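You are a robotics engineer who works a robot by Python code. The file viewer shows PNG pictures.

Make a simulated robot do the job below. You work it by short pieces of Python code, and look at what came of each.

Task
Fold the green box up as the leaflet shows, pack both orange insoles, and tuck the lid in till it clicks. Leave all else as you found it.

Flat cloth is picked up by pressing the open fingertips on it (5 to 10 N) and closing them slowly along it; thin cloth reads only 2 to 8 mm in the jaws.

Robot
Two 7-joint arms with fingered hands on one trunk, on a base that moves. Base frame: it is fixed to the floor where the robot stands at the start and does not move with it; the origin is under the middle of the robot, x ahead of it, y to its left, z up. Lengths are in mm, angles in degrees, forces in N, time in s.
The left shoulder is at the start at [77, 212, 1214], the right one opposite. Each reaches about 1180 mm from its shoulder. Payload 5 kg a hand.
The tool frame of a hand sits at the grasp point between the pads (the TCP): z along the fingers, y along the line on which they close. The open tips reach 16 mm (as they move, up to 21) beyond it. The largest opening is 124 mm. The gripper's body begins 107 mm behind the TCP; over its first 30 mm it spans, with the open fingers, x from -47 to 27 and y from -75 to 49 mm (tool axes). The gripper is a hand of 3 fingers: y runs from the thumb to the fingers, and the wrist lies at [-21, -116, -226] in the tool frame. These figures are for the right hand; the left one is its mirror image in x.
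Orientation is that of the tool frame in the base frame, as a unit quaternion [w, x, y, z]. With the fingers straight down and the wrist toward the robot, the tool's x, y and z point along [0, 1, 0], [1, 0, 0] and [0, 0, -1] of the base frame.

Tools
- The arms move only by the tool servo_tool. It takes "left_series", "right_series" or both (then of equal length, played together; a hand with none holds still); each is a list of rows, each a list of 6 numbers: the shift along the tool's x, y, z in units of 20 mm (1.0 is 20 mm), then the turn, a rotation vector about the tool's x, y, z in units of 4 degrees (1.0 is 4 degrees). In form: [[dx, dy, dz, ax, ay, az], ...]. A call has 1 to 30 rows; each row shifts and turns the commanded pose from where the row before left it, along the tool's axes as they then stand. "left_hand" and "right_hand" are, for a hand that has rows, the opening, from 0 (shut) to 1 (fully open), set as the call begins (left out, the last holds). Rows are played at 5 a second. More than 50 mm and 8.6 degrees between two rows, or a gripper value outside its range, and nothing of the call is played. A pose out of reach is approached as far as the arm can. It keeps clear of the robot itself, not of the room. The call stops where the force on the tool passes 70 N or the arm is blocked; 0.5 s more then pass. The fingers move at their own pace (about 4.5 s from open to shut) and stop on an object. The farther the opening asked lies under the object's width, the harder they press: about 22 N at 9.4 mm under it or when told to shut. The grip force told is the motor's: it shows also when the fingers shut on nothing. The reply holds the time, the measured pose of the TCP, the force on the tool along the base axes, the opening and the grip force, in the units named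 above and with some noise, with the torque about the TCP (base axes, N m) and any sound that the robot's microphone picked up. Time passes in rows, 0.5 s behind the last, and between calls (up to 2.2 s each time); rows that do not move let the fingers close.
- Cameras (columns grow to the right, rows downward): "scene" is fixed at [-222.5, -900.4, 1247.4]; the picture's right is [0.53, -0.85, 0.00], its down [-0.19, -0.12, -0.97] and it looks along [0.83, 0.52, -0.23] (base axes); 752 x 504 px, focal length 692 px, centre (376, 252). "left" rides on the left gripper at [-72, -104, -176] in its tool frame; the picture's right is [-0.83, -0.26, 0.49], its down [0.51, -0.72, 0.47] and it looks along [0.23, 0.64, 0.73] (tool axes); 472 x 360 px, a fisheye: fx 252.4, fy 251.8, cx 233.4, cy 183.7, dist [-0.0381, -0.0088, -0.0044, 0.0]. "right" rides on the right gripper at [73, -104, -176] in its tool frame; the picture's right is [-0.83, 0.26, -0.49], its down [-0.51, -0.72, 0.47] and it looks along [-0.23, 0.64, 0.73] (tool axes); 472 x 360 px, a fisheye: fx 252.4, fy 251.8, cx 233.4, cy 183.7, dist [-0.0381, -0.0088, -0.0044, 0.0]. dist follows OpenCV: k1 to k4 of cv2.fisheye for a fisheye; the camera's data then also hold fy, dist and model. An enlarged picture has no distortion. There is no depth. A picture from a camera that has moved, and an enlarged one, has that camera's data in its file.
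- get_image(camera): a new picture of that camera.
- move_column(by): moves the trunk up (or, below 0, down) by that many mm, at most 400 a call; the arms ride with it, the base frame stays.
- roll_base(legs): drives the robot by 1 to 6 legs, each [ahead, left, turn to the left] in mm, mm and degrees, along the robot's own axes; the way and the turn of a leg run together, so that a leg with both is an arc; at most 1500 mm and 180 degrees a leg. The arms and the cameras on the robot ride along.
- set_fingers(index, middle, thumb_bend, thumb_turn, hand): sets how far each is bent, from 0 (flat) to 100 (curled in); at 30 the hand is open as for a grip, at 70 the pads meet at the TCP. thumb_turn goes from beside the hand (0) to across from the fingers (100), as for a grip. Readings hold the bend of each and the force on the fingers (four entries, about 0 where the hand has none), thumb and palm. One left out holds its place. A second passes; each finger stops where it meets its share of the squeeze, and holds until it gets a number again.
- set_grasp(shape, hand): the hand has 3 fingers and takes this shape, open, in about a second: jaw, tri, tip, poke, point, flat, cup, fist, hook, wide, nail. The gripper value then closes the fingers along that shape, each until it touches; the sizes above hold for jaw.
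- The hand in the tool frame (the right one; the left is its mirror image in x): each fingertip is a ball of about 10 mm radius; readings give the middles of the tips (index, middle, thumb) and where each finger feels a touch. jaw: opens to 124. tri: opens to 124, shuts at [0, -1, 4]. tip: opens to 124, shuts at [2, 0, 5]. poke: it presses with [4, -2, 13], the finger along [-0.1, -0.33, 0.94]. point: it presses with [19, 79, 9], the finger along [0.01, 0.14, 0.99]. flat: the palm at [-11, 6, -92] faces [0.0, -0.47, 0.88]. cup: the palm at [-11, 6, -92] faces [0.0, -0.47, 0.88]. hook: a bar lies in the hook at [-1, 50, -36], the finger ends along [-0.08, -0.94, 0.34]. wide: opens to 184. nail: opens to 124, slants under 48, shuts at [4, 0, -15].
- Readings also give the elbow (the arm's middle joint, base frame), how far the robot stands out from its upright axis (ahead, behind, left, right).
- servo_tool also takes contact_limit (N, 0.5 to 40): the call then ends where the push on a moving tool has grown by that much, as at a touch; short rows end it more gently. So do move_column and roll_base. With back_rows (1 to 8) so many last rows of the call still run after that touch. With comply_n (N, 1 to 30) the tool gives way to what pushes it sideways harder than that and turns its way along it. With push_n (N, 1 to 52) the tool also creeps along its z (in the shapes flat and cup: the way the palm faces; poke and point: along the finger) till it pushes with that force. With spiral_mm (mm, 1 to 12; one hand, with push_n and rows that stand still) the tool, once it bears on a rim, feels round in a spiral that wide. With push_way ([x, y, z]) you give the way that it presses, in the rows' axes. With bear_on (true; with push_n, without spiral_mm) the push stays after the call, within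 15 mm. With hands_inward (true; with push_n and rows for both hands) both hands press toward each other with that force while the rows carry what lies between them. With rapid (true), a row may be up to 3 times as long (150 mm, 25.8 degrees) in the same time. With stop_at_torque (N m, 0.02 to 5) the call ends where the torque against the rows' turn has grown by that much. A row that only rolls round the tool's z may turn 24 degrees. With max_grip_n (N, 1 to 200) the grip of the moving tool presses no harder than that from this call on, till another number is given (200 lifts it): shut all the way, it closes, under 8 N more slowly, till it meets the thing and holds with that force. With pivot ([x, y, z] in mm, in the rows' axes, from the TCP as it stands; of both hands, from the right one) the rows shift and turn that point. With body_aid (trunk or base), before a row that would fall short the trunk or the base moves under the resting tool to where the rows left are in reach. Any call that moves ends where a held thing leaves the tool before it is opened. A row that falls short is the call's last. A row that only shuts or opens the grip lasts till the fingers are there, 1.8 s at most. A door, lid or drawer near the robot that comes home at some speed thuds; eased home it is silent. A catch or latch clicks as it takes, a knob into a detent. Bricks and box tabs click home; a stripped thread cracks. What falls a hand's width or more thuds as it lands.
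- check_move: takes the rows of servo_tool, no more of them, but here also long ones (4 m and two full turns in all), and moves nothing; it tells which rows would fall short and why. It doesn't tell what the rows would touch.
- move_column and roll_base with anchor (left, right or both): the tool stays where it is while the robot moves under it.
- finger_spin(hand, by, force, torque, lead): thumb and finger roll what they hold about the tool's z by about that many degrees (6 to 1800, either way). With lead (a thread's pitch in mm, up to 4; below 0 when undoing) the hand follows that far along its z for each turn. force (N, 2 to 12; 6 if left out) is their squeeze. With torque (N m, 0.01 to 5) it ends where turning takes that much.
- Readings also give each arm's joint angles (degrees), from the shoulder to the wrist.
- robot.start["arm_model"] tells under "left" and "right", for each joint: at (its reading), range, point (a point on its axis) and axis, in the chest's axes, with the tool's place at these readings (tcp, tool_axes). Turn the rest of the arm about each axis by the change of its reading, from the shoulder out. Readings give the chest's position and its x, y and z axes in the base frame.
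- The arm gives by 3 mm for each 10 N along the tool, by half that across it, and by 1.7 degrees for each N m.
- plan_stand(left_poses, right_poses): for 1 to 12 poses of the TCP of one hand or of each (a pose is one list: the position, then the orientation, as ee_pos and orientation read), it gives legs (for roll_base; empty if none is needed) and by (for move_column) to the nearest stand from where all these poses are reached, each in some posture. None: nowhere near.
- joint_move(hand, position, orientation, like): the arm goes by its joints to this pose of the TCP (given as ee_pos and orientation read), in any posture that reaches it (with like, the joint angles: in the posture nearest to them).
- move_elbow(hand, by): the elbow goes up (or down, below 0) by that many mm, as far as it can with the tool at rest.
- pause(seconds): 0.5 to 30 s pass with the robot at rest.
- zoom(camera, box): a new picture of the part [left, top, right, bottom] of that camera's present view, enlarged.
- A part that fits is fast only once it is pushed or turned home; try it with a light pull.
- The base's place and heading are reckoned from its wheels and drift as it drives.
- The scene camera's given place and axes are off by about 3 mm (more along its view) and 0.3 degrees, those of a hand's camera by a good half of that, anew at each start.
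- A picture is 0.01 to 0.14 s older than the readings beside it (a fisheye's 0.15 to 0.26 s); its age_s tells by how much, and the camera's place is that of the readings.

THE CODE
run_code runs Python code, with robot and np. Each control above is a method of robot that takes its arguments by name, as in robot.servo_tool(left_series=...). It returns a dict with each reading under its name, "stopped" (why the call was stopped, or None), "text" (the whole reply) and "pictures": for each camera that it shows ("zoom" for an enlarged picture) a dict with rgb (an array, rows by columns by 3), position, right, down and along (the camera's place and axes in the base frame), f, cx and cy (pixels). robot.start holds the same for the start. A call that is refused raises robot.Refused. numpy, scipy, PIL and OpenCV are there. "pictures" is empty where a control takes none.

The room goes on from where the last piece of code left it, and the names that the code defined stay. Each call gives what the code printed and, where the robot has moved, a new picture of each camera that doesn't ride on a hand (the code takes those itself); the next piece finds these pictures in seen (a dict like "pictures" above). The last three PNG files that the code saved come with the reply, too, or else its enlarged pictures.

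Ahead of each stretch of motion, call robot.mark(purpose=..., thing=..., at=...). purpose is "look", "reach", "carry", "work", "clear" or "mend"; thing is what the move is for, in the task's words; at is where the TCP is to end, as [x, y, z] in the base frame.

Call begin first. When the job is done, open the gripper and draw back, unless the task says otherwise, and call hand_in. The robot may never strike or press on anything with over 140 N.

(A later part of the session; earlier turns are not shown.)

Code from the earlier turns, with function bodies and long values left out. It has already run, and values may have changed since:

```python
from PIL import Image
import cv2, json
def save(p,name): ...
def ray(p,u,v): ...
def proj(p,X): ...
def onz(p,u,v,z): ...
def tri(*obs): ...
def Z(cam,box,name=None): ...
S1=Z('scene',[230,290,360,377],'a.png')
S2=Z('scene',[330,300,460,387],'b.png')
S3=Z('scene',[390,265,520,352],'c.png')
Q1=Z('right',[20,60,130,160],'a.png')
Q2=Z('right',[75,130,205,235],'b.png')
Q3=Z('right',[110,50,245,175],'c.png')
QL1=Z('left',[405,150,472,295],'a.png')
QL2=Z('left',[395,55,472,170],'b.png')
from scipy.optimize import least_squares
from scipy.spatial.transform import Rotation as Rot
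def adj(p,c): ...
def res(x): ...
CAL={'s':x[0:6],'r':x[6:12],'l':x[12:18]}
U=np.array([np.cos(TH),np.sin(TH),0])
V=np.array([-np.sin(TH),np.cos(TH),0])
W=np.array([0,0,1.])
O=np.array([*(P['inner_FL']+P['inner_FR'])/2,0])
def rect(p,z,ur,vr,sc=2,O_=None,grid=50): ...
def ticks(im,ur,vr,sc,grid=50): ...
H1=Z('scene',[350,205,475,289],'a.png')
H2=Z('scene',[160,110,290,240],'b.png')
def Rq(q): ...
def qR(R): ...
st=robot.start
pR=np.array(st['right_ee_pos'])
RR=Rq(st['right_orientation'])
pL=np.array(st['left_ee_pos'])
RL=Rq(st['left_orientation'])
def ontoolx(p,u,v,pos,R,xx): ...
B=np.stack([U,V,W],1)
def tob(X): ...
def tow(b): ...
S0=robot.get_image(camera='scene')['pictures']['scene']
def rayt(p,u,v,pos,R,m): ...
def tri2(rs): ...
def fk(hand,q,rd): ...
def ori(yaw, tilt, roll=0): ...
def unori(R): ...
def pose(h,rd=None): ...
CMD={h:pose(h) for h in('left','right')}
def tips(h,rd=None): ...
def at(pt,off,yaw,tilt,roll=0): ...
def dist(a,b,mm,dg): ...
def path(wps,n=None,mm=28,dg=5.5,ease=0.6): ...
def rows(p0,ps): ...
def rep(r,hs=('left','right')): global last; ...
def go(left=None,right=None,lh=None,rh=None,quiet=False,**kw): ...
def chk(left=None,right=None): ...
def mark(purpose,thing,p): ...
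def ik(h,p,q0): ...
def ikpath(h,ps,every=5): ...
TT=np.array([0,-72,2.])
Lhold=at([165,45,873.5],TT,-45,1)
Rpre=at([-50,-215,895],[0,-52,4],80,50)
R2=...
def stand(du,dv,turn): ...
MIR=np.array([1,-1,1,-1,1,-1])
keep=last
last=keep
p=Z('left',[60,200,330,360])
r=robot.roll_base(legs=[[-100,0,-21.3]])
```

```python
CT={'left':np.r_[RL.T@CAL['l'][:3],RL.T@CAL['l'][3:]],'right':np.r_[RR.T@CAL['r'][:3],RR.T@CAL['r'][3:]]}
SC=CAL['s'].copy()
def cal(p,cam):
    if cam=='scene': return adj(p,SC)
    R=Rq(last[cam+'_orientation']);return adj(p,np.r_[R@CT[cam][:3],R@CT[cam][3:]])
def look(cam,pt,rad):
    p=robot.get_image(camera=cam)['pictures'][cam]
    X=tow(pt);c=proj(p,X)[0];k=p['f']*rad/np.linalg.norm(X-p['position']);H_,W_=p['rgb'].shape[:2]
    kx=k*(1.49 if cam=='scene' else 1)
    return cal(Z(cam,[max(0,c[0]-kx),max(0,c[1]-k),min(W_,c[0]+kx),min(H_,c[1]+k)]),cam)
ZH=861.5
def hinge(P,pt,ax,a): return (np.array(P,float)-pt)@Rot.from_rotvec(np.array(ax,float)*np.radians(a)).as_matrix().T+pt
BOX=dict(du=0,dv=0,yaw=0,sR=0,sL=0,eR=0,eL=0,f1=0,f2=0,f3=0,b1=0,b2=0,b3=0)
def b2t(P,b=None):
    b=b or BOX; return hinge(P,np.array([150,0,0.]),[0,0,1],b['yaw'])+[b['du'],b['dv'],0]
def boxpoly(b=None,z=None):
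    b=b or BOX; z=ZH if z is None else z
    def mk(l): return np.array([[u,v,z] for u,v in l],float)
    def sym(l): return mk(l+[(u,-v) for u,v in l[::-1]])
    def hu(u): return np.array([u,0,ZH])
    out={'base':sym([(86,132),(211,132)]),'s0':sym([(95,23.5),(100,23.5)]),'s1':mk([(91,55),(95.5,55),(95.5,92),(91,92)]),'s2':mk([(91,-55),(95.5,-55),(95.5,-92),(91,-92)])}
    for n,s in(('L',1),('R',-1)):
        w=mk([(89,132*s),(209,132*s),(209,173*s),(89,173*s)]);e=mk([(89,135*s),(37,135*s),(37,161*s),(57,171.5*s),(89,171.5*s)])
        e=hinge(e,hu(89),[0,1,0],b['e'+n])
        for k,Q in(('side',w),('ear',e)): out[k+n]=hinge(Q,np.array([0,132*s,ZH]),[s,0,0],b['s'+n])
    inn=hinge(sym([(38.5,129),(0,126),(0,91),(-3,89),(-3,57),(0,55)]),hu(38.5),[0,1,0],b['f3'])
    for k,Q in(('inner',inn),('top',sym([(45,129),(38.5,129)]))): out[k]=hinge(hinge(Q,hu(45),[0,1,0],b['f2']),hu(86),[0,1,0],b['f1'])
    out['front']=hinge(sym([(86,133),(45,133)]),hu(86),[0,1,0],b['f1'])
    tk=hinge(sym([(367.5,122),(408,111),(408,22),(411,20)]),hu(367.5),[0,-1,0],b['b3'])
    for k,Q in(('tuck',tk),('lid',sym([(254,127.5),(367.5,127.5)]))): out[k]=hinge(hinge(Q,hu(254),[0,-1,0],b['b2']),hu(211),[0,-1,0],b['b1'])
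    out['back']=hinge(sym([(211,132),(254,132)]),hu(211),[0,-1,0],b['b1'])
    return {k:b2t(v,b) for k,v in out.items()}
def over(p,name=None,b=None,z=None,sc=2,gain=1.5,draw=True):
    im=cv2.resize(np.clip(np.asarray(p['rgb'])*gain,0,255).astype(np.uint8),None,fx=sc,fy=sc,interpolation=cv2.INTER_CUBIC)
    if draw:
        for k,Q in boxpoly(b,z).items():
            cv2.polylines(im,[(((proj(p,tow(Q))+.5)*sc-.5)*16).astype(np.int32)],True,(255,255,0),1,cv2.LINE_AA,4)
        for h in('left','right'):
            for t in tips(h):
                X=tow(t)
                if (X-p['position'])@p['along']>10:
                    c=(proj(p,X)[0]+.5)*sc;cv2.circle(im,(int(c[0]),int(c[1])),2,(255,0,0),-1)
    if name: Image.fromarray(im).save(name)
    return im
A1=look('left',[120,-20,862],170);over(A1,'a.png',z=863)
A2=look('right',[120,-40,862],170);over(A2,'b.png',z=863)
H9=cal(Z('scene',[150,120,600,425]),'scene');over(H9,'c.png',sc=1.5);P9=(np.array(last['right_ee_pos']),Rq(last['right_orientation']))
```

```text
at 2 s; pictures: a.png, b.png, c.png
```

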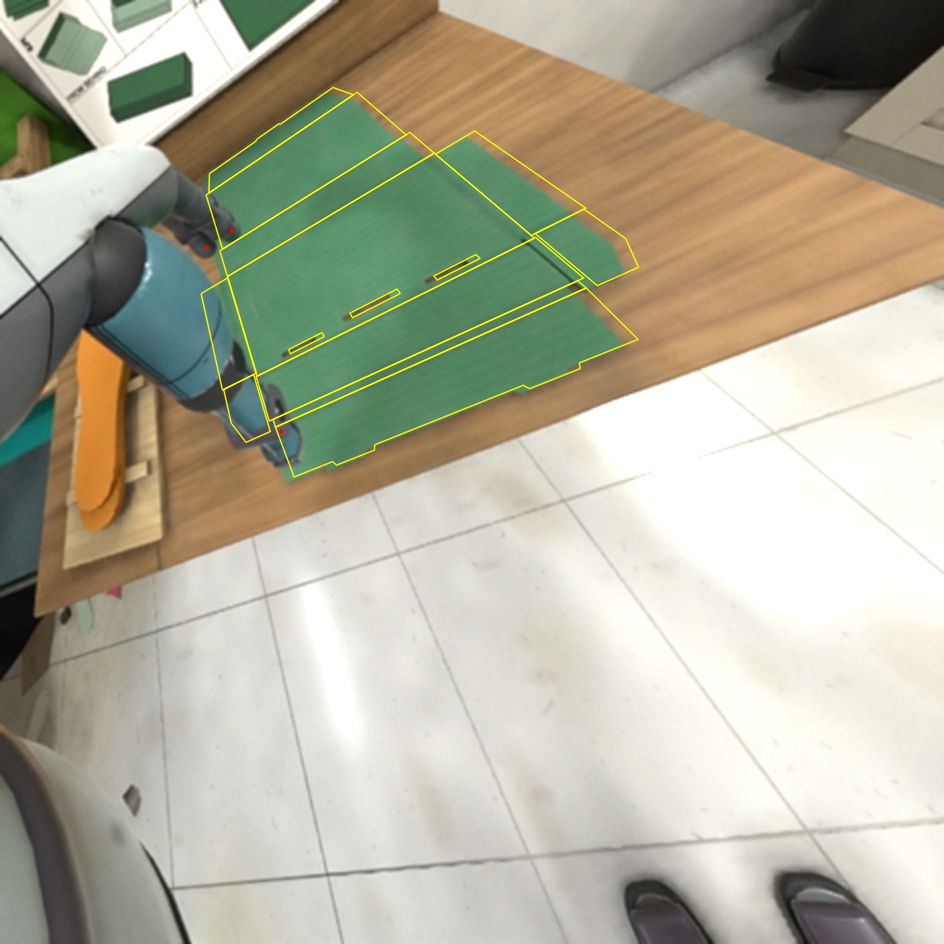

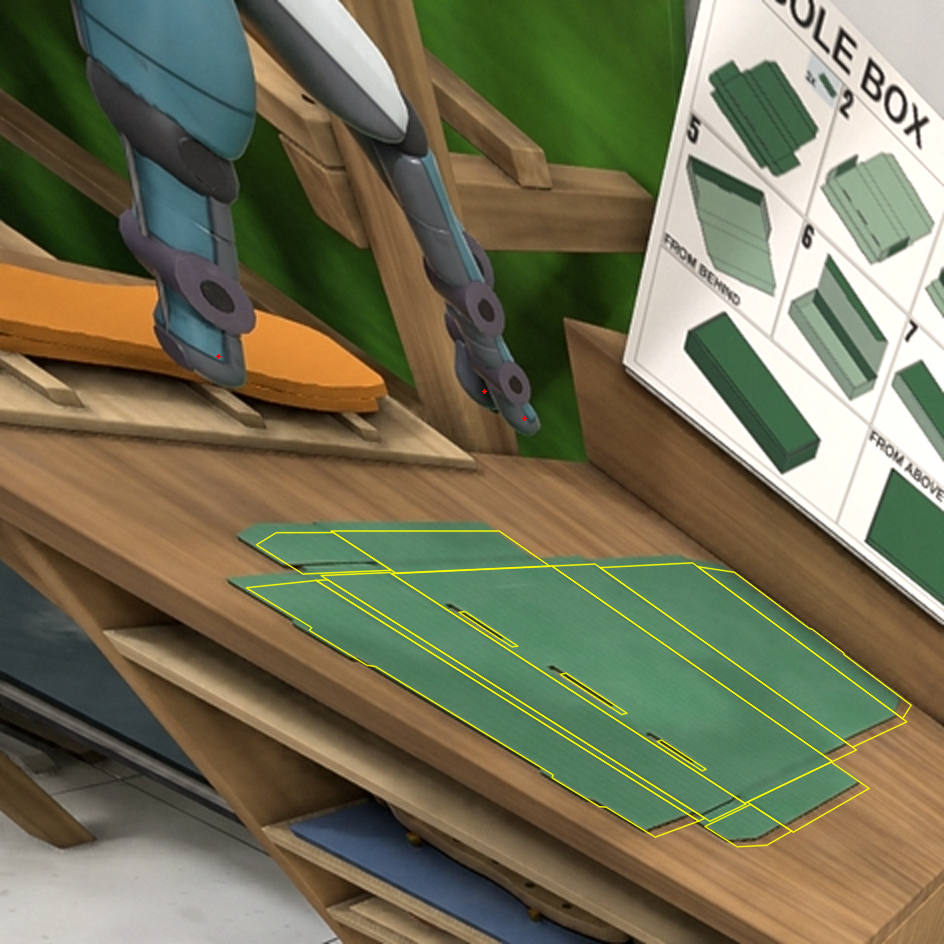

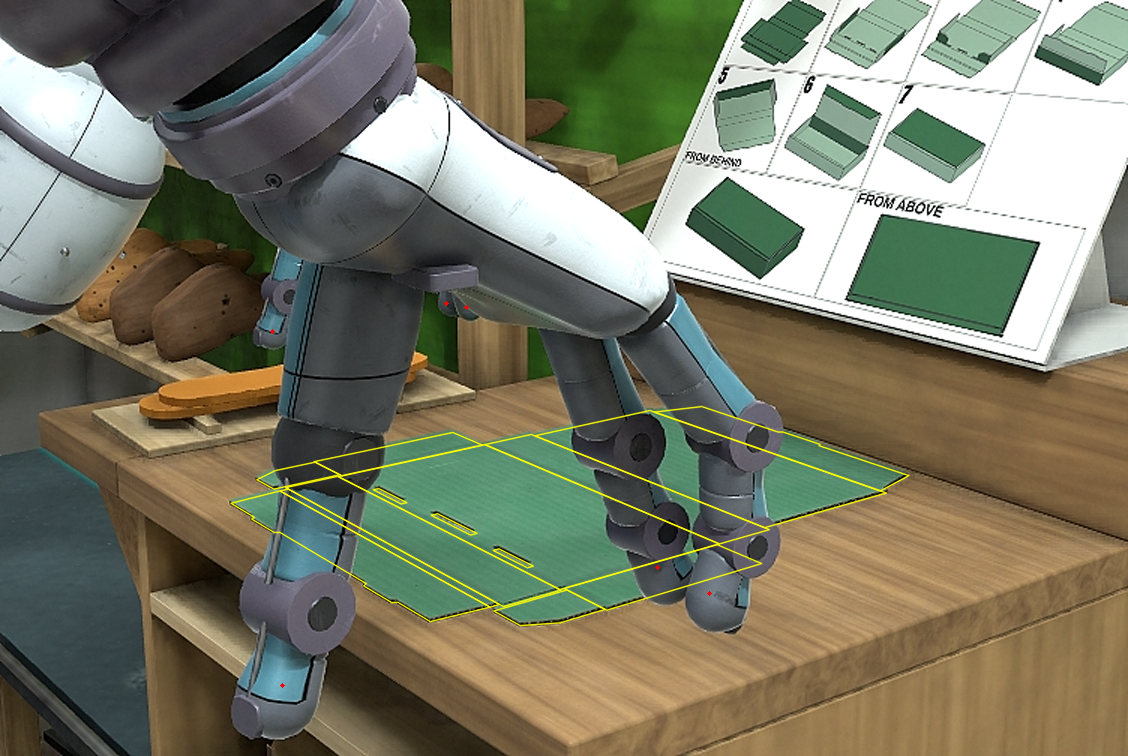

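```python
from scipy.ndimage import map_coordinates, distance_transform_edt, gaussian_filter
def sdf(p):
    im=np.asarray(p['rgb']).astype(float); g=gaussian_filter(im[...,1]-im[...,0],0.7)
    thr=np.median(g[g>12])*0.5; m=g>thr
    return gaussian_filter(np.where(m,-(distance_transform_edt(m)-.5),distance_transform_edt(~m)-.5),1.0)
half=[(0,0),(0,52),None,(0,94),(0,126),(38.5,129),None,(37,137),(37,161),(57,171.5),(85,171.5),None,(92,173),(209,173),(209,136),None,(213,132),(252,132),None,(257,127.5),(365,127.5),None,(370,121.3),(408,111),(408,26)]
E=[]
for a,b in zip(half,half[1:]):
    if a and b:
        n=max(2,int(np.hypot(a[0]-b[0],a[1]-b[1])/8))
        for t in (np.arange(n)+.5)/n: E.append([a[0]+(b[0]-a[0])*t,a[1]+(b[1]-a[1])*t,0])
E=np.array(E);E=np.r_[E,E*[1,-1,1]]
N1=Z('left',[280,130,450,300]);N2=Z('left',[230,70,400,220]);N3=Z('right',[30,5,150,85]);N4=Z('left',[240,240,400,345])
RLn=Rq(last['left_orientation']);RRn=Rq(last['right_orientation'])
ims=[('s',0,q) for q in(S1,S2,S3)]+[('r',0,q) for q in(Q1,Q2,Q3)]+[('l',0,q) for q in(QL1,QL2)]+[('l',1,N1),('l',1,N2),('l',1,N4),('r',1,N3)]
SD=[sdf(q) for _,_,q in ims]
O0,B0=O.copy(),B.copy()
def drift(X,d): return hinge(X,np.array([680,-290,0.]),[0,0,1],d[2])+[d[0],d[1],0]
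def undrift(X,d): return hinge(X-[d[0],d[1],0],np.array([680,-290,0.]),[0,0,1],-d[2])
H9r=Z('scene',[150,120,600,425])
tipobs=[(H1,0,pR+np.array(st['right_fingertips'])@RR.T,[(474,272),(578,293),(161,424)]),(H2,0,(pL+np.array(st['left_fingertips'])@RL.T)[2:],[(287,445.5)]),(H9r,1,tow(tips('right')),[(663/1.5,576/1.5),(715/1.5,602/1.5),(276/1.5,699/1.5)])]
def edge(x):
    X=drift(O0+(E*[x[25],x[26],1])@B0.T+[0,0,x[18]],x[19:22]);out=[]
    for (c,new,q),sd in zip(ims,SD):
        if c=='s': cc=x[0:6]
        else:
            R={('r',0):RR,('l',0):RL,('r',1):RRn,('l',1):RLn}[c,new];k=x[6:12] if c=='r' else x[12:18];cc=np.r_[R@k[:3],R@k[3:]]
        px=proj(adj(q,cc),drift(X,x[22:25]) if new else X)
        out.append(map_coordinates(sd,[px[:,1],px[:,0]],order=1,cval=99))
    return np.array(out)
def res2(x,m):
    out=list(np.clip(edge(x)[m],-15,15)/2.0)
    for q,new,X,uv in tipobs:
        X=undrift(X,x[22:25]) if new else X
        out+=list(((proj(adj(q,x[:6]),X)-uv)*np.linalg.norm(X[0]-q['position'])/q['f']/1.0).ravel())
    return np.r_[out,x[0:3]/3,x[3:6]/.3,x[6:9]/1.8,x[9:12]/.2,x[12:15]/1.8,x[15:18]/.2]
x=np.r_[CAL['s'],CT['right'],CT['left'],863,0,0,0,2.5,6.5,0,1,1]
for thr in(9,5,2.5):
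    m=np.abs(edge(x))<thr; s=least_squares(res2,x,args=(m,),loss='soft_l1',diff_step=None,x_scale='jac');x=s.x
np.set_printoptions(precision=2)
print(x[:18].reshape(3,6),x[18:],[ (int(k.sum()),round(float(np.std(e[k])),2)) for e,k in zip(edge(x),m)]);print(x[25:]*100,s.fun[-32:-18])
np.set_printoptions(precision=1)
for n,(uv,xx) in {'Ttip':((276,699),0),'TIP':((298,607),1),'TMCP':((328,455),3),'TCMC':((360,265),7),'Mtip':((715,602),-16),'MDIP':((737,543),-17),'MPIP':((735,435),-19),'MMCP':((640,305),-21)}.items():
    print(n,ontoolx(adj(H9r,x[:6]),uv[0]/1.5,uv[1]/1.5,undrift(P9[0],x[22:25]),P9[1],xx))
```

```text
[[ 3.13  2.19 -2.59  0.02  0.51 -0.15]
 [ 0.1  -0.38 -0.32 -0.21 -0.03 -0.04]
 [ 0.01  1.33  0.37 -0.06  0.09 -0.01]] [863.29   1.12   0.52  -0.02   2.21   8.13   0.47   1.     1.  ] [(61, 0.3), (33, 0.38), (58, 0.32), (53, 0.3), (39, 0.27), (71, 0.3), (34, 0.32), (48, 0.37), (60, 0.29), (47, 0.3), (20, 0.43), (142, 0.36)]
[99.6  99.77] [-0.39  0.98 -0.34  0.53  0.19  0.22  0.52 -0.31 -0.23 -0.26 -0.12  0.05  0.6  -0.88]
Ttip [  0.  -73.    2.3]
TIP [  1.  -64.6 -22.1]
TMCP [  3.  -52.5 -62.8]
TCMC [   7.   -38.3 -113.2]
Mtip [-16.   72.2   5.3]
MDIP [-17.   80.2 -12.9]
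MPIP [-19.   76.6 -49.6]
MMCP [-21.   37.2 -96.5]
at 2 s; pictures: 058_zoom.png, 059_zoom.png, 060_zoom.png
```

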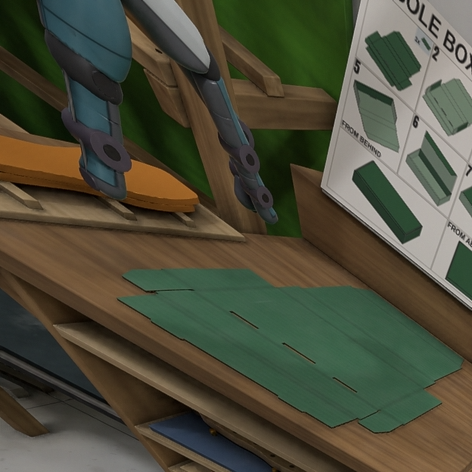

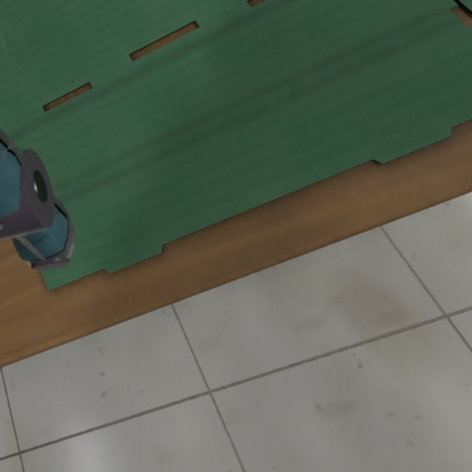

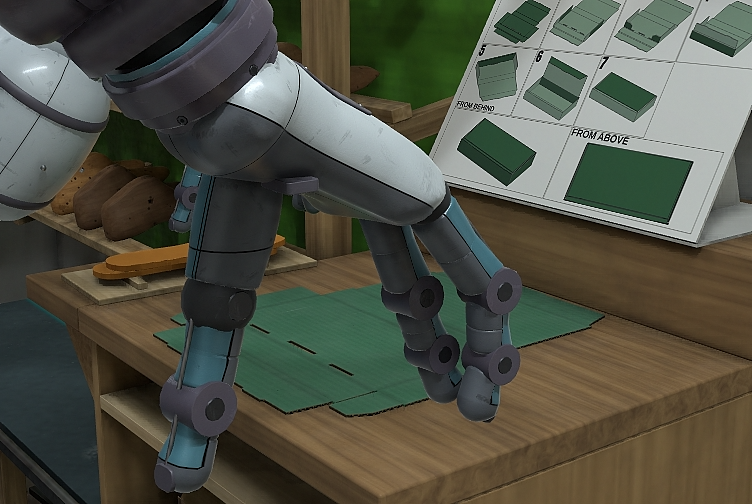

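```python
XF=x.copy();DR=x[22:25].copy()
O=drift(drift(O0+0.8*B0[:,0],x[19:22]),DR);TH=np.radians(-21.35+x[21]+x[24])
U=np.array([np.cos(TH),np.sin(TH),0]);V=np.array([-np.sin(TH),np.cos(TH),0]);B=np.stack([U,V,W],1)
CT={'right':x[6:12].copy(),'left':x[12:18].copy()}
sp=np.array(S0['position']);SC=np.r_[drift(sp+x[:3],DR)-sp,x[3:6]+[0,0,DR[2]]]
for h in CMD: CMD[h]=pose(h)
Lhold=at([165,45,873.5],TT,-45,1)
mark('reach','green box',Lhold)
go(left=path([CMD['left'],Lhold+[-12,8,40,4,0,0],Lhold+[0,0,8,0,0,0]],n=10),quiet=True)
r=go(left=path([CMD['left'],Lhold+[0,0,-6,0,0,0]],n=7,ease=0),contact_limit=5)
print(r['text'])
```

```text
t 4.5 stopped: None
   left joints allow a turn about the tool's z of : [70.0, -150.0]
t 6.5 stopped: stopped in row 7 (left hand): the force on the tool changed by as much as was asked; the commanded pose now lies on the row's line, as far along as the tool got
   left_touch : [None, [9.9, 74.9, 15.8], [-0.5, -73.1, 12.6]]
   left joints allow a turn about the tool's z of : [70.0, -150.0]
   stopped in row 7 (left hand) : the force on the tool changed by as much as was asked; the commanded pose now lies on the row's line, as far along as the tool got
  left pose [214.9  -5.8 877.2 -45.    1.3   0.2] cmd [214.9  -5.8 877.2 -45.    1.3   0.2] F [0.2 0.2 0.2] w 123.8 ff [0.1, 0.6, 0.0, 0.0, 0.5, 0.1]
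     tips [[258.6, -62.0, 875.1], [277.0, -46.7, 875.1], [162.5, 45.5, 874.6]] tool [[-8.8, 70.6, 3.7], [15.0, 72.7, 3.8], [-0.7, -73.4, 0.9]] q [81.2, 11.6, -33.2, 73.9, 44.7, -76.5, -13.5]
  right pose [-207.3 -498.  1040.    -0.6    0.1    0.1] cmd [-207.2 -498.  1039.9   -0.6    0.1    0.1] F [-0.9  0.1 -0.7] w 123.7 ff [0.0, 0.1, 0.0, 0.0, 0.1, 0.0]
     tips [[-136.7, -490.0, 1036.5], [-135.8, -514.7, 1035.1], [-279.5, -497.4, 1038.0]] tool [[8.7, 70.6, 3.6], [-16.0, 71.7, 5.0], [-0.2, -72.2, 1.9]] q [31.0, 146.6, -37.8, 133.2, 66.8, -0.2, 64.5]
time: 6.5
left_ee_pos: [747.9, -314.8, 877.2]
left_orientation: [0.011, 0.978, 0.209, 0.004]
left_ft_force: [0.2, 0.1, 0.2]
left_wrist_torque: [0.0, -0.02, 0.01]
left_gripper_width: 123.8
left_grasp_force: 0.0
left_shape: jaw
left_bend: [30.0, 30.0, 30.0, 97.0]
left_finger forces: [0.1, 0.6, 0.0, 0.0, 0.5, 0.1]
left_fingertips: [[-8.8, 70.6, 3.7], [15.0, 72.7, 3.8], [-0.7, -73.4, 0.9]]
left_touch: [-, [9.9, 74.9, 15.8], [-0.5, -73.1, 12.6]]
left_joint angles: [81.2, 11.6, -33.2, 73.9, 44.7, -76.5, -13.5]
left_elbow: [443.4, 117.5, 944.7]
right_ee_pos: [177.9, -623.9, 1040.0]
right_orientation: [0.0, 0.827, 0.563, 0.001]
right_ft_force: [-0.8, 0.4, -0.7]
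right_wrist_torque: [0.03, 0.0, 0.02]
right_gripper_width: 123.7
right_grasp_force: 0.1
right_shape: jaw
right_bend: [30.0, 30.0, 30.0, 97.0]
right_finger forces: [0.0, 0.1, 0.0, 0.0, 0.1, 0.0]
right_fingertips: [[8.7, 70.6, 3.6], [-16.0, 71.7, 5.0], [-0.2, -72.2, 1.9]]
right_joint angles: [31.0, 146.6, -37.8, 133.2, 66.8, -0.2, 64.5]
right_elbow: [-194.7, -474.4, 1602.1]
left joints allow a turn about the tool's z of: [70.0, -150.0]
trunk travel left (down, up): [-409.0, 154.0]
robot x, y, heading: [-97.7, 20.0, -21.4]
stands out: [997.0, 268.0, 379.0, 616.0]
chest position: [-44.8, -1.3, 1224.5]
chest axes: [[0.8134, -0.3202, -0.4856], [0.3663, 0.9305, 0.0], [0.4518, -0.1778, 0.8742]]
stopped in row 7 (left hand): the force on the tool changed by as much as was asked; the commanded pose now lies on the row's line, as far along as the tool got
at 7 s; pictures: scene
```

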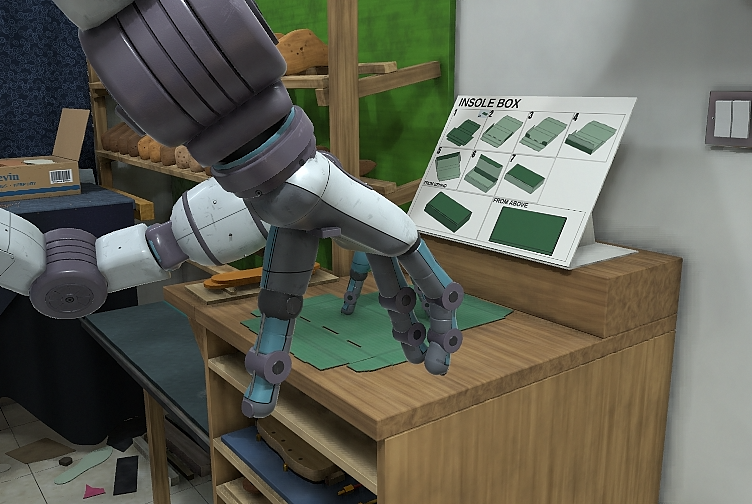

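```python
p0=CMD['left'].copy();p1=p0+[-158,0,0,0,0,0]
mark('work','green box',p1)
r=go(left=[p0]*4+list(path([p0,p1],n=13,ease=1)),push_n=9,bear_on=True)
BOX['du']=-158
A1=look('left',[-30,-40,862],150);over(A1,'a.png',z=863,gain=1.2)
A2=look('right',[-20,-40,862],170);over(A2,'b.png',z=863,gain=1.2)
```

```text
t 10.4 stopped: None
   left_still pressing with : 9
   left_touch : [None, [10.7, 74.7, 15.6], [-5.3, -72.3, 13.1]]
   left joints allow a turn about the tool's z of : [180.0, -110.0]
  left pose [ 58.5  -5.5 877.3 -45.2   1.1   0.2] cmd [ 58.5  -5.5 877.3 -45.2   1.1   0.2] F [ 3.7 -0.7  9.3] w 114.0 ff [0.0, 3.7, 0.0, 0.0, 5.6, 0.1]
     tips [[102.0, -61.9, 874.9], [120.4, -46.6, 875.0], [12.1, 39.8, 872.8]] tool [[-8.8, 70.6, 3.7], [15.0, 72.7, 3.8], [-1.0, -64.9, 3.2]] q [68.4, 18.6, -33.2, 103.3, 41.8, -85.6, -0.5]
  right pose [-207.7 -498.  1040.1   -0.6    0.1    0.1] cmd [-207.2 -498.  1039.9   -0.6    0.1    0.1] F [0.9 0.2 0.5] w 123.7 ff [0.1, 0.0, 0.0, 0.0, 0.0, 0.0]
     tips [[-137.0, -490.0, 1036.6], [-136.1, -514.7, 1035.2], [-279.9, -497.4, 1038.1]] tool [[8.7, 70.6, 3.6], [-16.0, 71.7, 5.0], [-0.2, -72.2, 1.9]] q [31.1, 146.6, -37.8, 133.2, 66.8, -0.2, 64.5]
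at 11 s; pictures: scene, a.png, b.png
```

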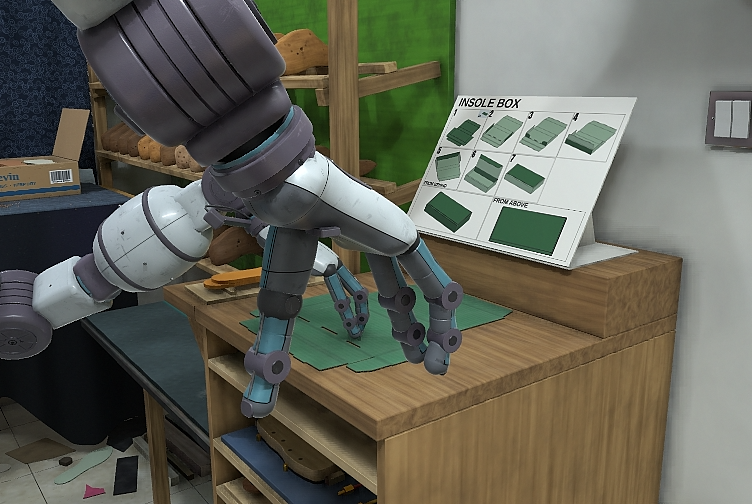

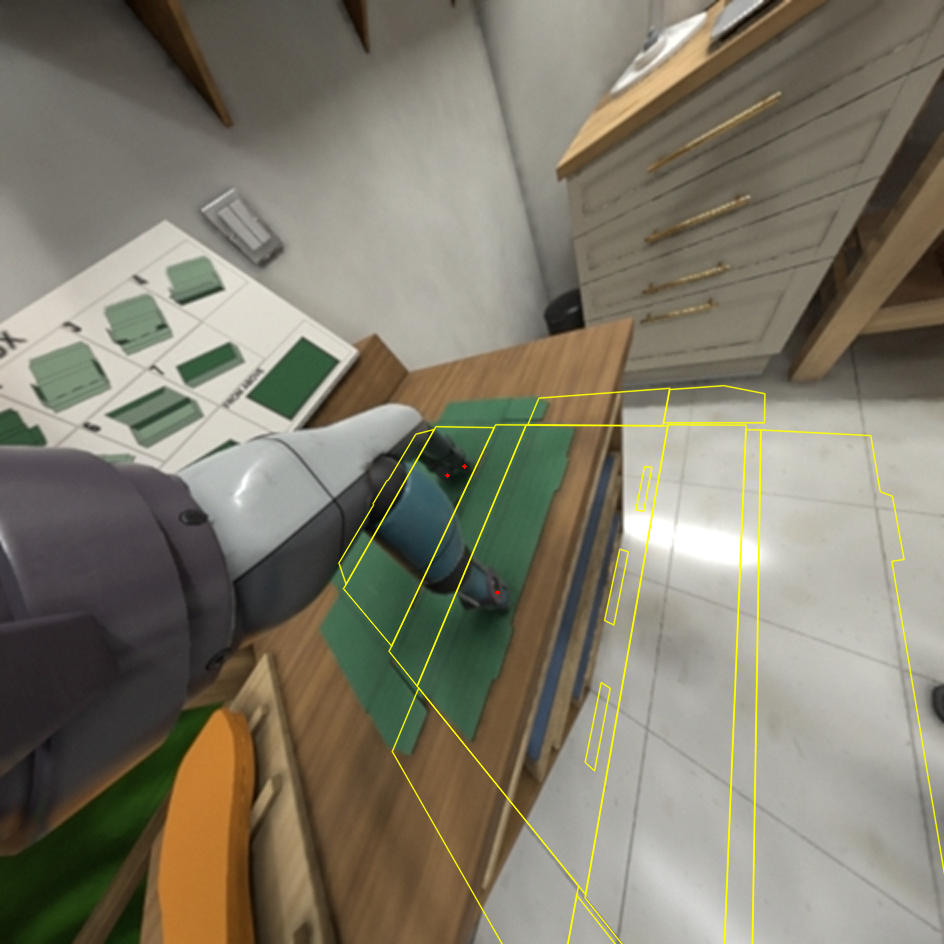

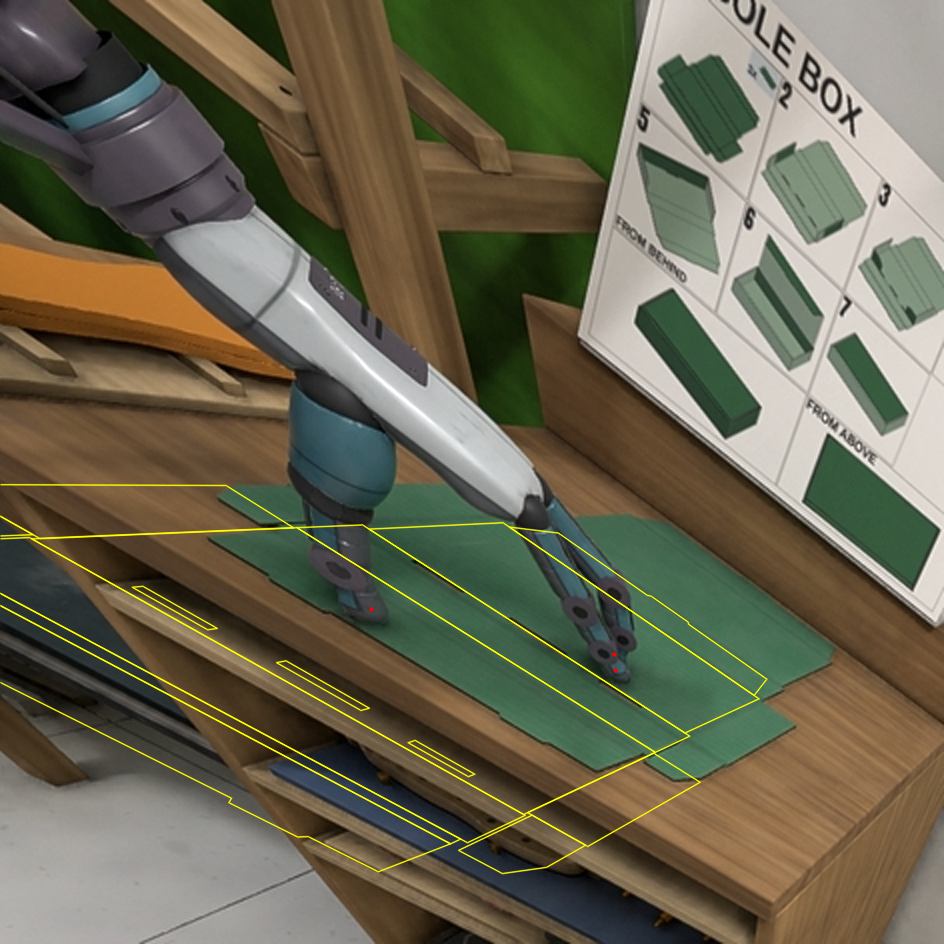

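```python
def fitflat(ps,b0,sel=None):
    sds=[sdf(p) for p in ps];EE=(E if sel is None else E[sel])*[.996,.998,1]+[0,0,863]
    def ed(x):
        X=tow(b2t(EE,dict(du=x[0],dv=x[1],yaw=x[2])));out=[]
        for p,sd in zip(ps,sds):
            px=proj(p,X);out.append(map_coordinates(sd,[px[:,1],px[:,0]],order=1,cval=99))
        return np.array(out)
    x=np.array(b0,float)
    for thr in(20,8,3):
        m=np.abs(ed(x))<thr;x=least_squares(lambda x:np.clip(ed(x)[m],-25,25),x,loss='cauchy',x_scale='jac').x
    print('fit',x.round(2).tolist(),m.sum(1),np.std(ed(x)[m]));return x
BOX['du']=0
fitflat([A2],[0,0,0]);fitflat([look('scene',[300,-50,863],100)],[0,0,0])
fitflat([cal(N3,'right')],[0,0,0])
over(look('right',[60,0,890],75),'a.png',z=863)
```

```text
fit [-0.26, 1.59, 0.18] [134] 0.5769964347619344
fit [-1.68, 0.7, 0.07] [38] 0.4858517765319027
fit [0.49, 0.87, 0.08] [142] 0.26706938119291035
at 13 s; pictures: a.png
```

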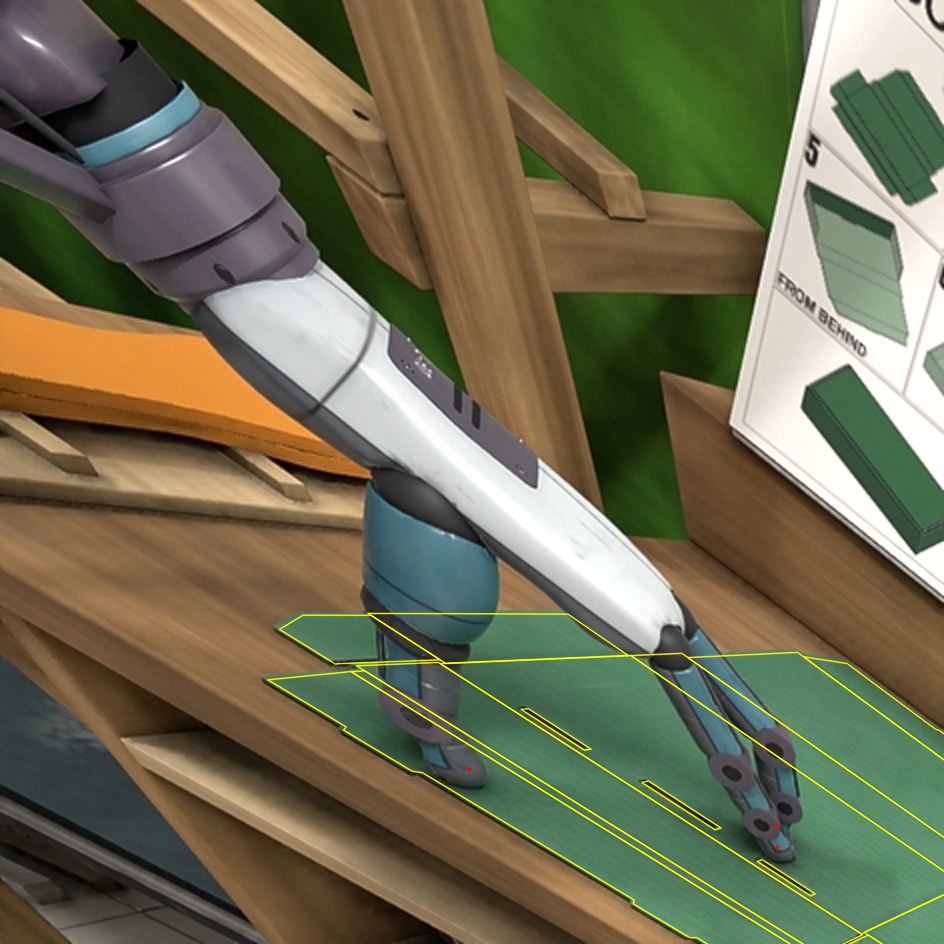

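```python
p1=np.array([150,5,905,-68,0,0.])
mark('mend','green box',p1)
CMD['left']=pose('left')
go(left=path([CMD['left'],CMD['left']+[3,0,16,0,0,0],p1],n=8),quiet=True)
r=robot.set_fingers(hand='left',index=27,middle=19,thumb_bend=17);rep(r,('left',))
p=look('right',[150,5,940],100);over(p,'a.png',z=863)
```

```text
t 15.1 stopped: None
   left joints allow a turn about the tool's z of : [130.0, -110.0]
t 16.0 stopped: None
   left_mean force : [-0.03, 0.07, 0.19]
   right_mean force : [0.1, 0.11, -0.15]
  left pose [148.9   4.5 900.3 -67.8  -0.   -0.3] cmd [150.   5. 905. -68.  -0.  -0.] F [ 0.1 -1.  -0.1] w 145.5 ff [0.0, 0.0, 0.0, 0.0, 0.1, 0.0]
     tips [[169.1, -68.6, 898.2], [199.1, -75.2, 900.2], [117.7, 83.4, 902.8]] tool [[-8.9, 75.3, 2.1], [16.4, 92.8, 0.0], [0.8, -84.8, -2.5]] q [81.0, 15.3, -33.2, 79.5, 60.1, -85.6, -31.0]
at 16 s; pictures: scene, a.png
```

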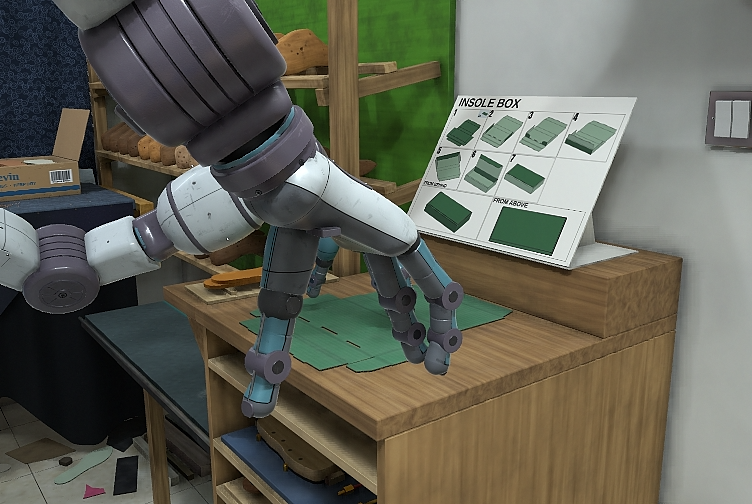

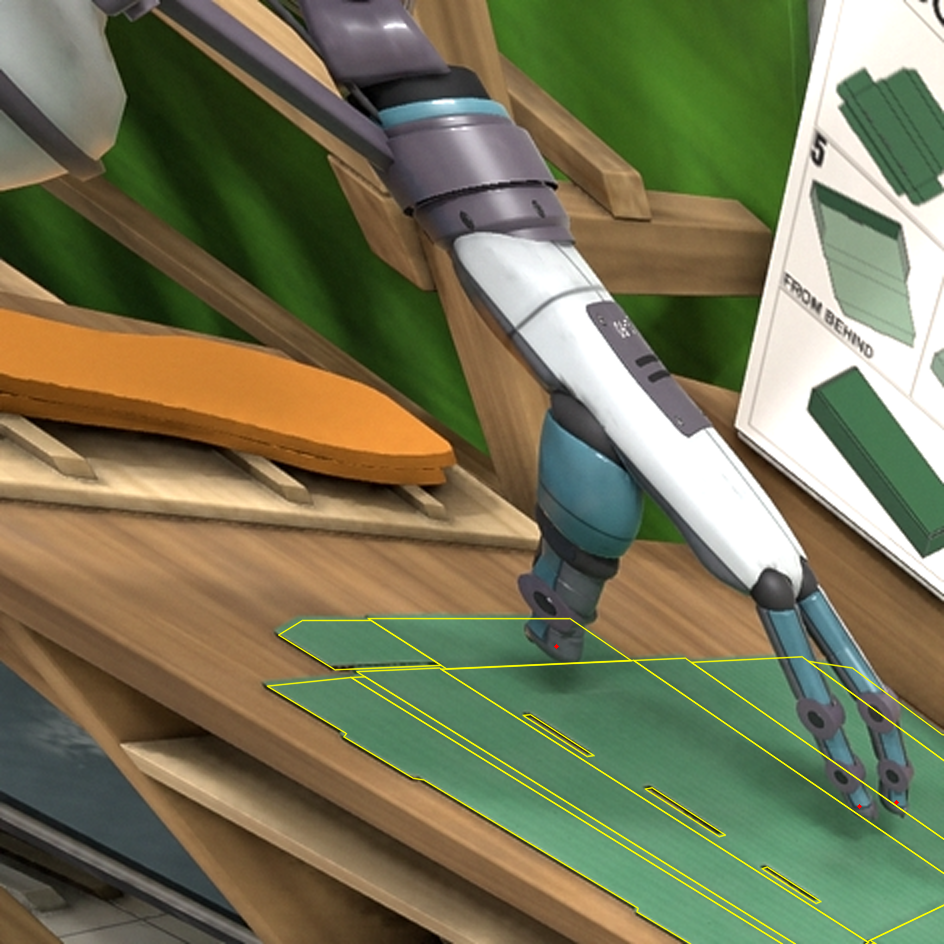

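```python
def sync(h):
    CMD[h]=pose(h)
sync('left')
TL=np.array([0.8,-84.8,-2.5])
Lhold=at([168,85,874.5],TL,-76,1.5,7)
def down(h): return [float(a) for a in ori(*CMD[h][3:]).T@[0,0,-1.]]
mark('reach','green box',Lhold)
go(left=path([CMD['left'],Lhold+[-4,0,11,0,0,0],Lhold+[0,0,1.5,0,0,0]],n=6),quiet=True)
r=go(left=[CMD['left']]*4,push_n=7,push_way=down('left'),bear_on=True)
```

```text
t 17.7 stopped: None
   left joints allow a turn about the tool's z of : [90.0, -170.0]
t 19.0 stopped: None
   left_mean force : [-0.51, 1.3, 3.9]
   left_still pressing with : 7
   left_touch : [[-10.1, 80.4, 7.7], None, [3.5, -79.4, 6.6]]
   right_mean force : [-0.07, 0.07, 0.1]
   left joints allow a turn about the tool's z of : [90.0, -170.0]
  left pose [188.6   3.  871.  -75.6   1.1   7.1] cmd [188.6   3.  871.  -75.6   1.1   7.1] F [-1.8  1.6  5.6] w 145.9 ff [1.4, 0.0, 0.1, 0.0, 4.4, 0.0]
     tips [[199.4, -77.1, 871.9], [227.8, -85.1, 874.8], [173.3, 80.7, 872.2]] tool [[-9.3, 80.3, -0.5], [16.4, 95.1, 0.0], [4.7, -79.1, -2.1]] q [82.1, 14.1, -34.7, 72.6, 60.7, -80.1, -45.7]
  right pose [-208.5 -498.1 1039.3   -0.6    0.1    0.1] cmd [-207.2 -498.  1039.9   -0.6    0.1    0.1] F [-0.4 -0.1  0.4] w 123.7 ff [0.1, 0.0, 0.1, 0.0, 0.1, 0.0]
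     tips [[-137.8, -490.1, 1035.8], [-136.9, -514.8, 1034.4], [-280.7, -497.5, 1037.3]] tool [[8.7, 70.6, 3.6], [-16.0, 71.7, 5.0], [-0.2, -72.2, 1.9]] q [31.1, 146.6, -37.8, 133.2, 66.8, -0.3, 64.5]
at 19 s; pictures: scene
```

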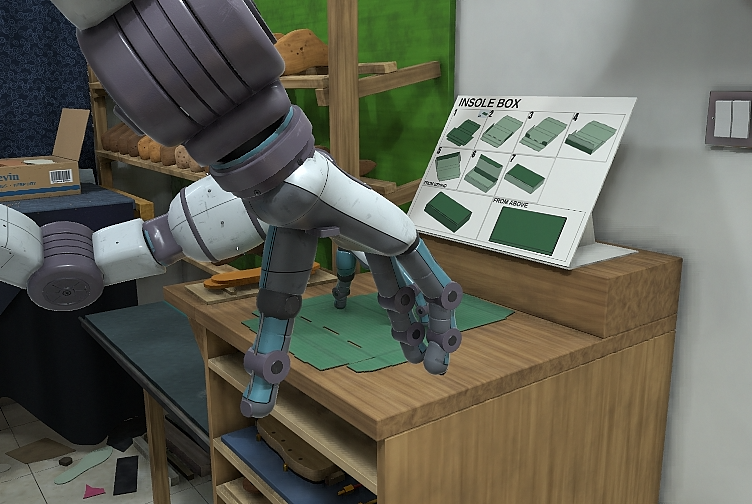

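```python
p0=CMD['left'].copy();p1=p0+[-70,0,0,0,0,0]
mark('work','green box',p0+[-160,0,0,0,0,0])
r=go(left=list(path([p0,p1],n=7,ease=1)),push_n=7,push_way=down('left'),bear_on=True)
BOX['du']=-62
A2=look('right',[60,-30,862],170);over(A2,'b.png',z=863,gain=1.2)
```

```text
t 20.8 stopped: stopped in row 7 (left hand): the held thing left the tool; the commanded pose is now the measured one
   left_touch : [[-9.2, 75.0, 10.6], None, [4.6, -76.8, 8.8]]
   left joints allow a turn about the tool's z of : [140.0, -160.0]
   stopped in row 7 (left hand) : the held thing left the tool; the commanded pose is now the measured one
  left pose [131.8   3.4 872.4 -76.2   0.9   7.5] cmd [131.8   3.4 872.4 -76.2   0.9   7.5] F [-0.2 -0.2  4.2] w 138.3 ff [2.0, 0.1, 0.0, 0.0, 1.9, 0.0]
     tips [[142.3, -71.5, 870.7], [170.1, -85.1, 876.1], [118.5, 79.1, 872.1]] tool [[-7.9, 75.2, 1.9], [16.4, 95.1, 0.0], [5.1, -76.7, -0.2]] q [77.2, 17.4, -34.6, 84.7, 60.0, -82.2, -40.3]
  right pose [-207.3 -498.6 1040.9   -0.6    0.1    0.1] cmd [-207.2 -498.  1039.9   -0.6    0.1    0.1] F [-0.1 -0.7 -0.1] w 123.7 ff [0.1, 0.0, 0.0, 0.1, 0.0, 0.0]
     tips [[-136.6, -490.6, 1037.4], [-135.8, -515.3, 1036.0], [-279.5, -498.0, 1038.9]] tool [[8.7, 70.6, 3.6], [-16.0, 71.7, 5.0], [-0.2, -72.2, 1.9]] q [31.1, 146.6, -37.8, 133.2, 66.8, -0.2, 64.5]
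at 21 s; pictures: scene, b.png
```

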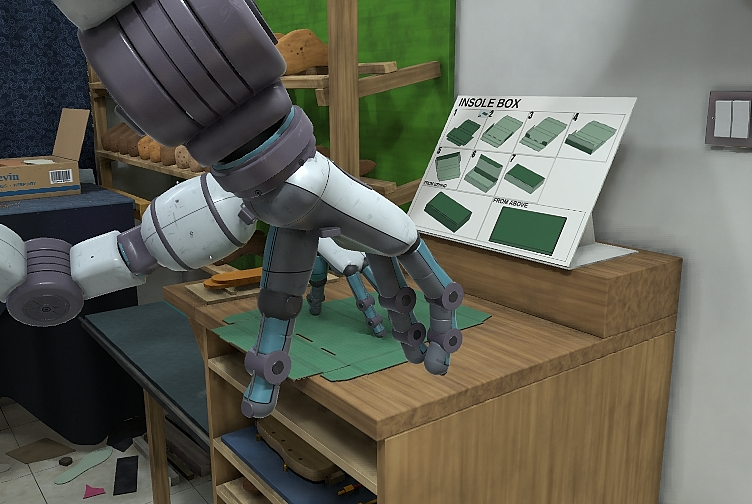

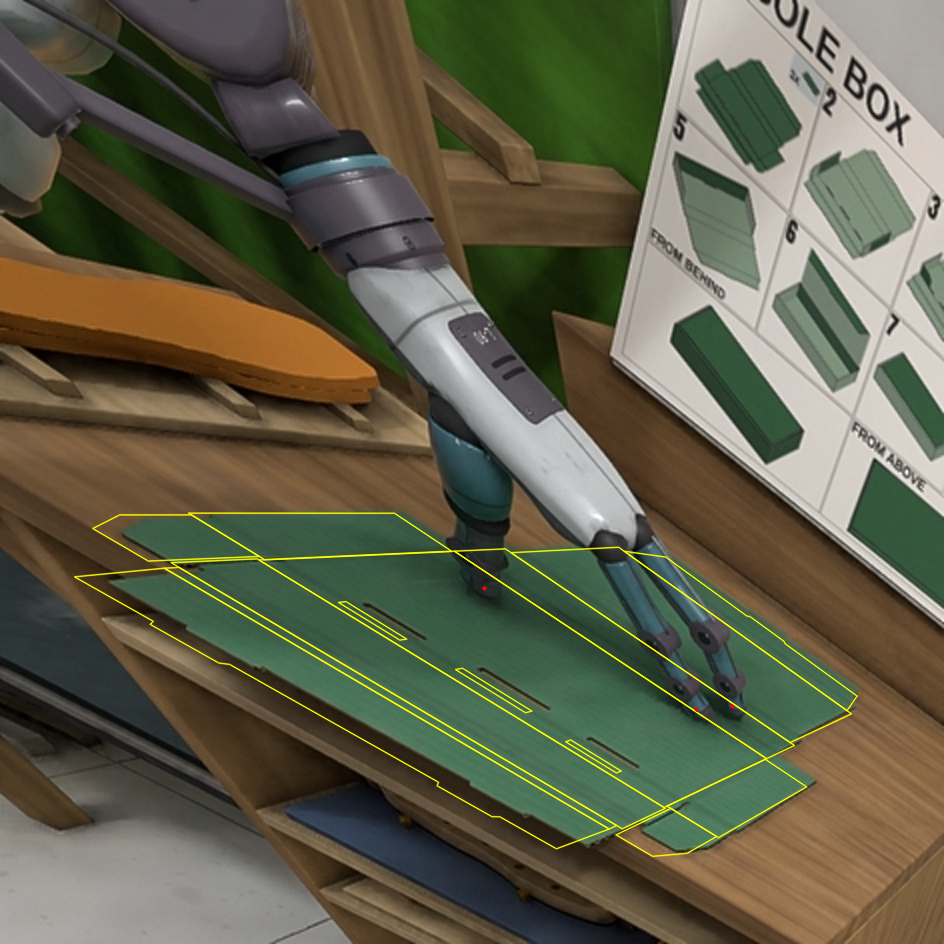

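```python
x=fitflat([A2],[-53,-2,0])
p0=CMD['left'].copy();p1=p0+[-160-x[0],-x[1],0,-x[2],0,0]
r=go(left=list(path([p0,p1],n=12,ease=1)),push_n=6,push_way=down('left'))
BOX['du']=x[0]+pose('left')[0]-p0[0]
A2=look('right',[-10,-30,862],170);x=fitflat([A2],[BOX['du'],0,0]);BOX.update(du=x[0],dv=x[1],yaw=x[2]);over(A2,'b.png',z=863,gain=1.2)
```

```text
fit [-49.63, -0.92, 1.67] [135] 0.4806615024722265
t 24.0 stopped: stopped in row 12 (left hand): the held thing left the tool; the commanded pose is now the measured one
   left_touch : [None, None, [5.6, -75.8, 9.6]]
   left joints allow a turn about the tool's z of : [170.0, -150.0]
   stopped in row 12 (left hand) : the held thing left the tool; the commanded pose is now the measured one
  left pose [ 23.    3.8 873.1 -77.8   1.1   7.8] cmd [ 23.    3.8 873.1 -77.8   1.1   7.8] F [ 0.2 -1.2  2.3] w 139.1 ff [0.3, 0.0, 0.0, 0.1, 1.6, 0.0]
     tips [[31.1, -73.3, 871.8], [58.8, -85.7, 877.2], [12.6, 79.6, 872.2]] tool [[-8.5, 77.1, 1.7], [16.4, 95.1, 0.0], [5.7, -76.3, 0.2]] q [69.0, 22.6, -34.4, 103.9, 59.4, -85.1, -31.8]
  right pose [-207.3 -498.3 1041.3   -0.6    0.1    0.1] cmd [-207.2 -498.  1039.9   -0.6    0.1    0.1] F [-0.2 -0.5  0.3] w 123.7 ff [0.0, 0.1, 0.1, 0.0, 0.1, 0.0]
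     tips [[-136.6, -490.3, 1037.8], [-135.8, -515.0, 1036.4], [-279.5, -497.7, 1039.3]] tool [[8.7, 70.6, 3.6], [-16.0, 71.7, 5.0], [-0.2, -72.2, 1.9]] q [31.1, 146.6, -37.8, 133.2, 66.8, -0.2, 64.5]
fit [-146.41, -0.4, 3.49] [113] 0.5174013698564759
at 24 s; pictures: scene, b.png
```

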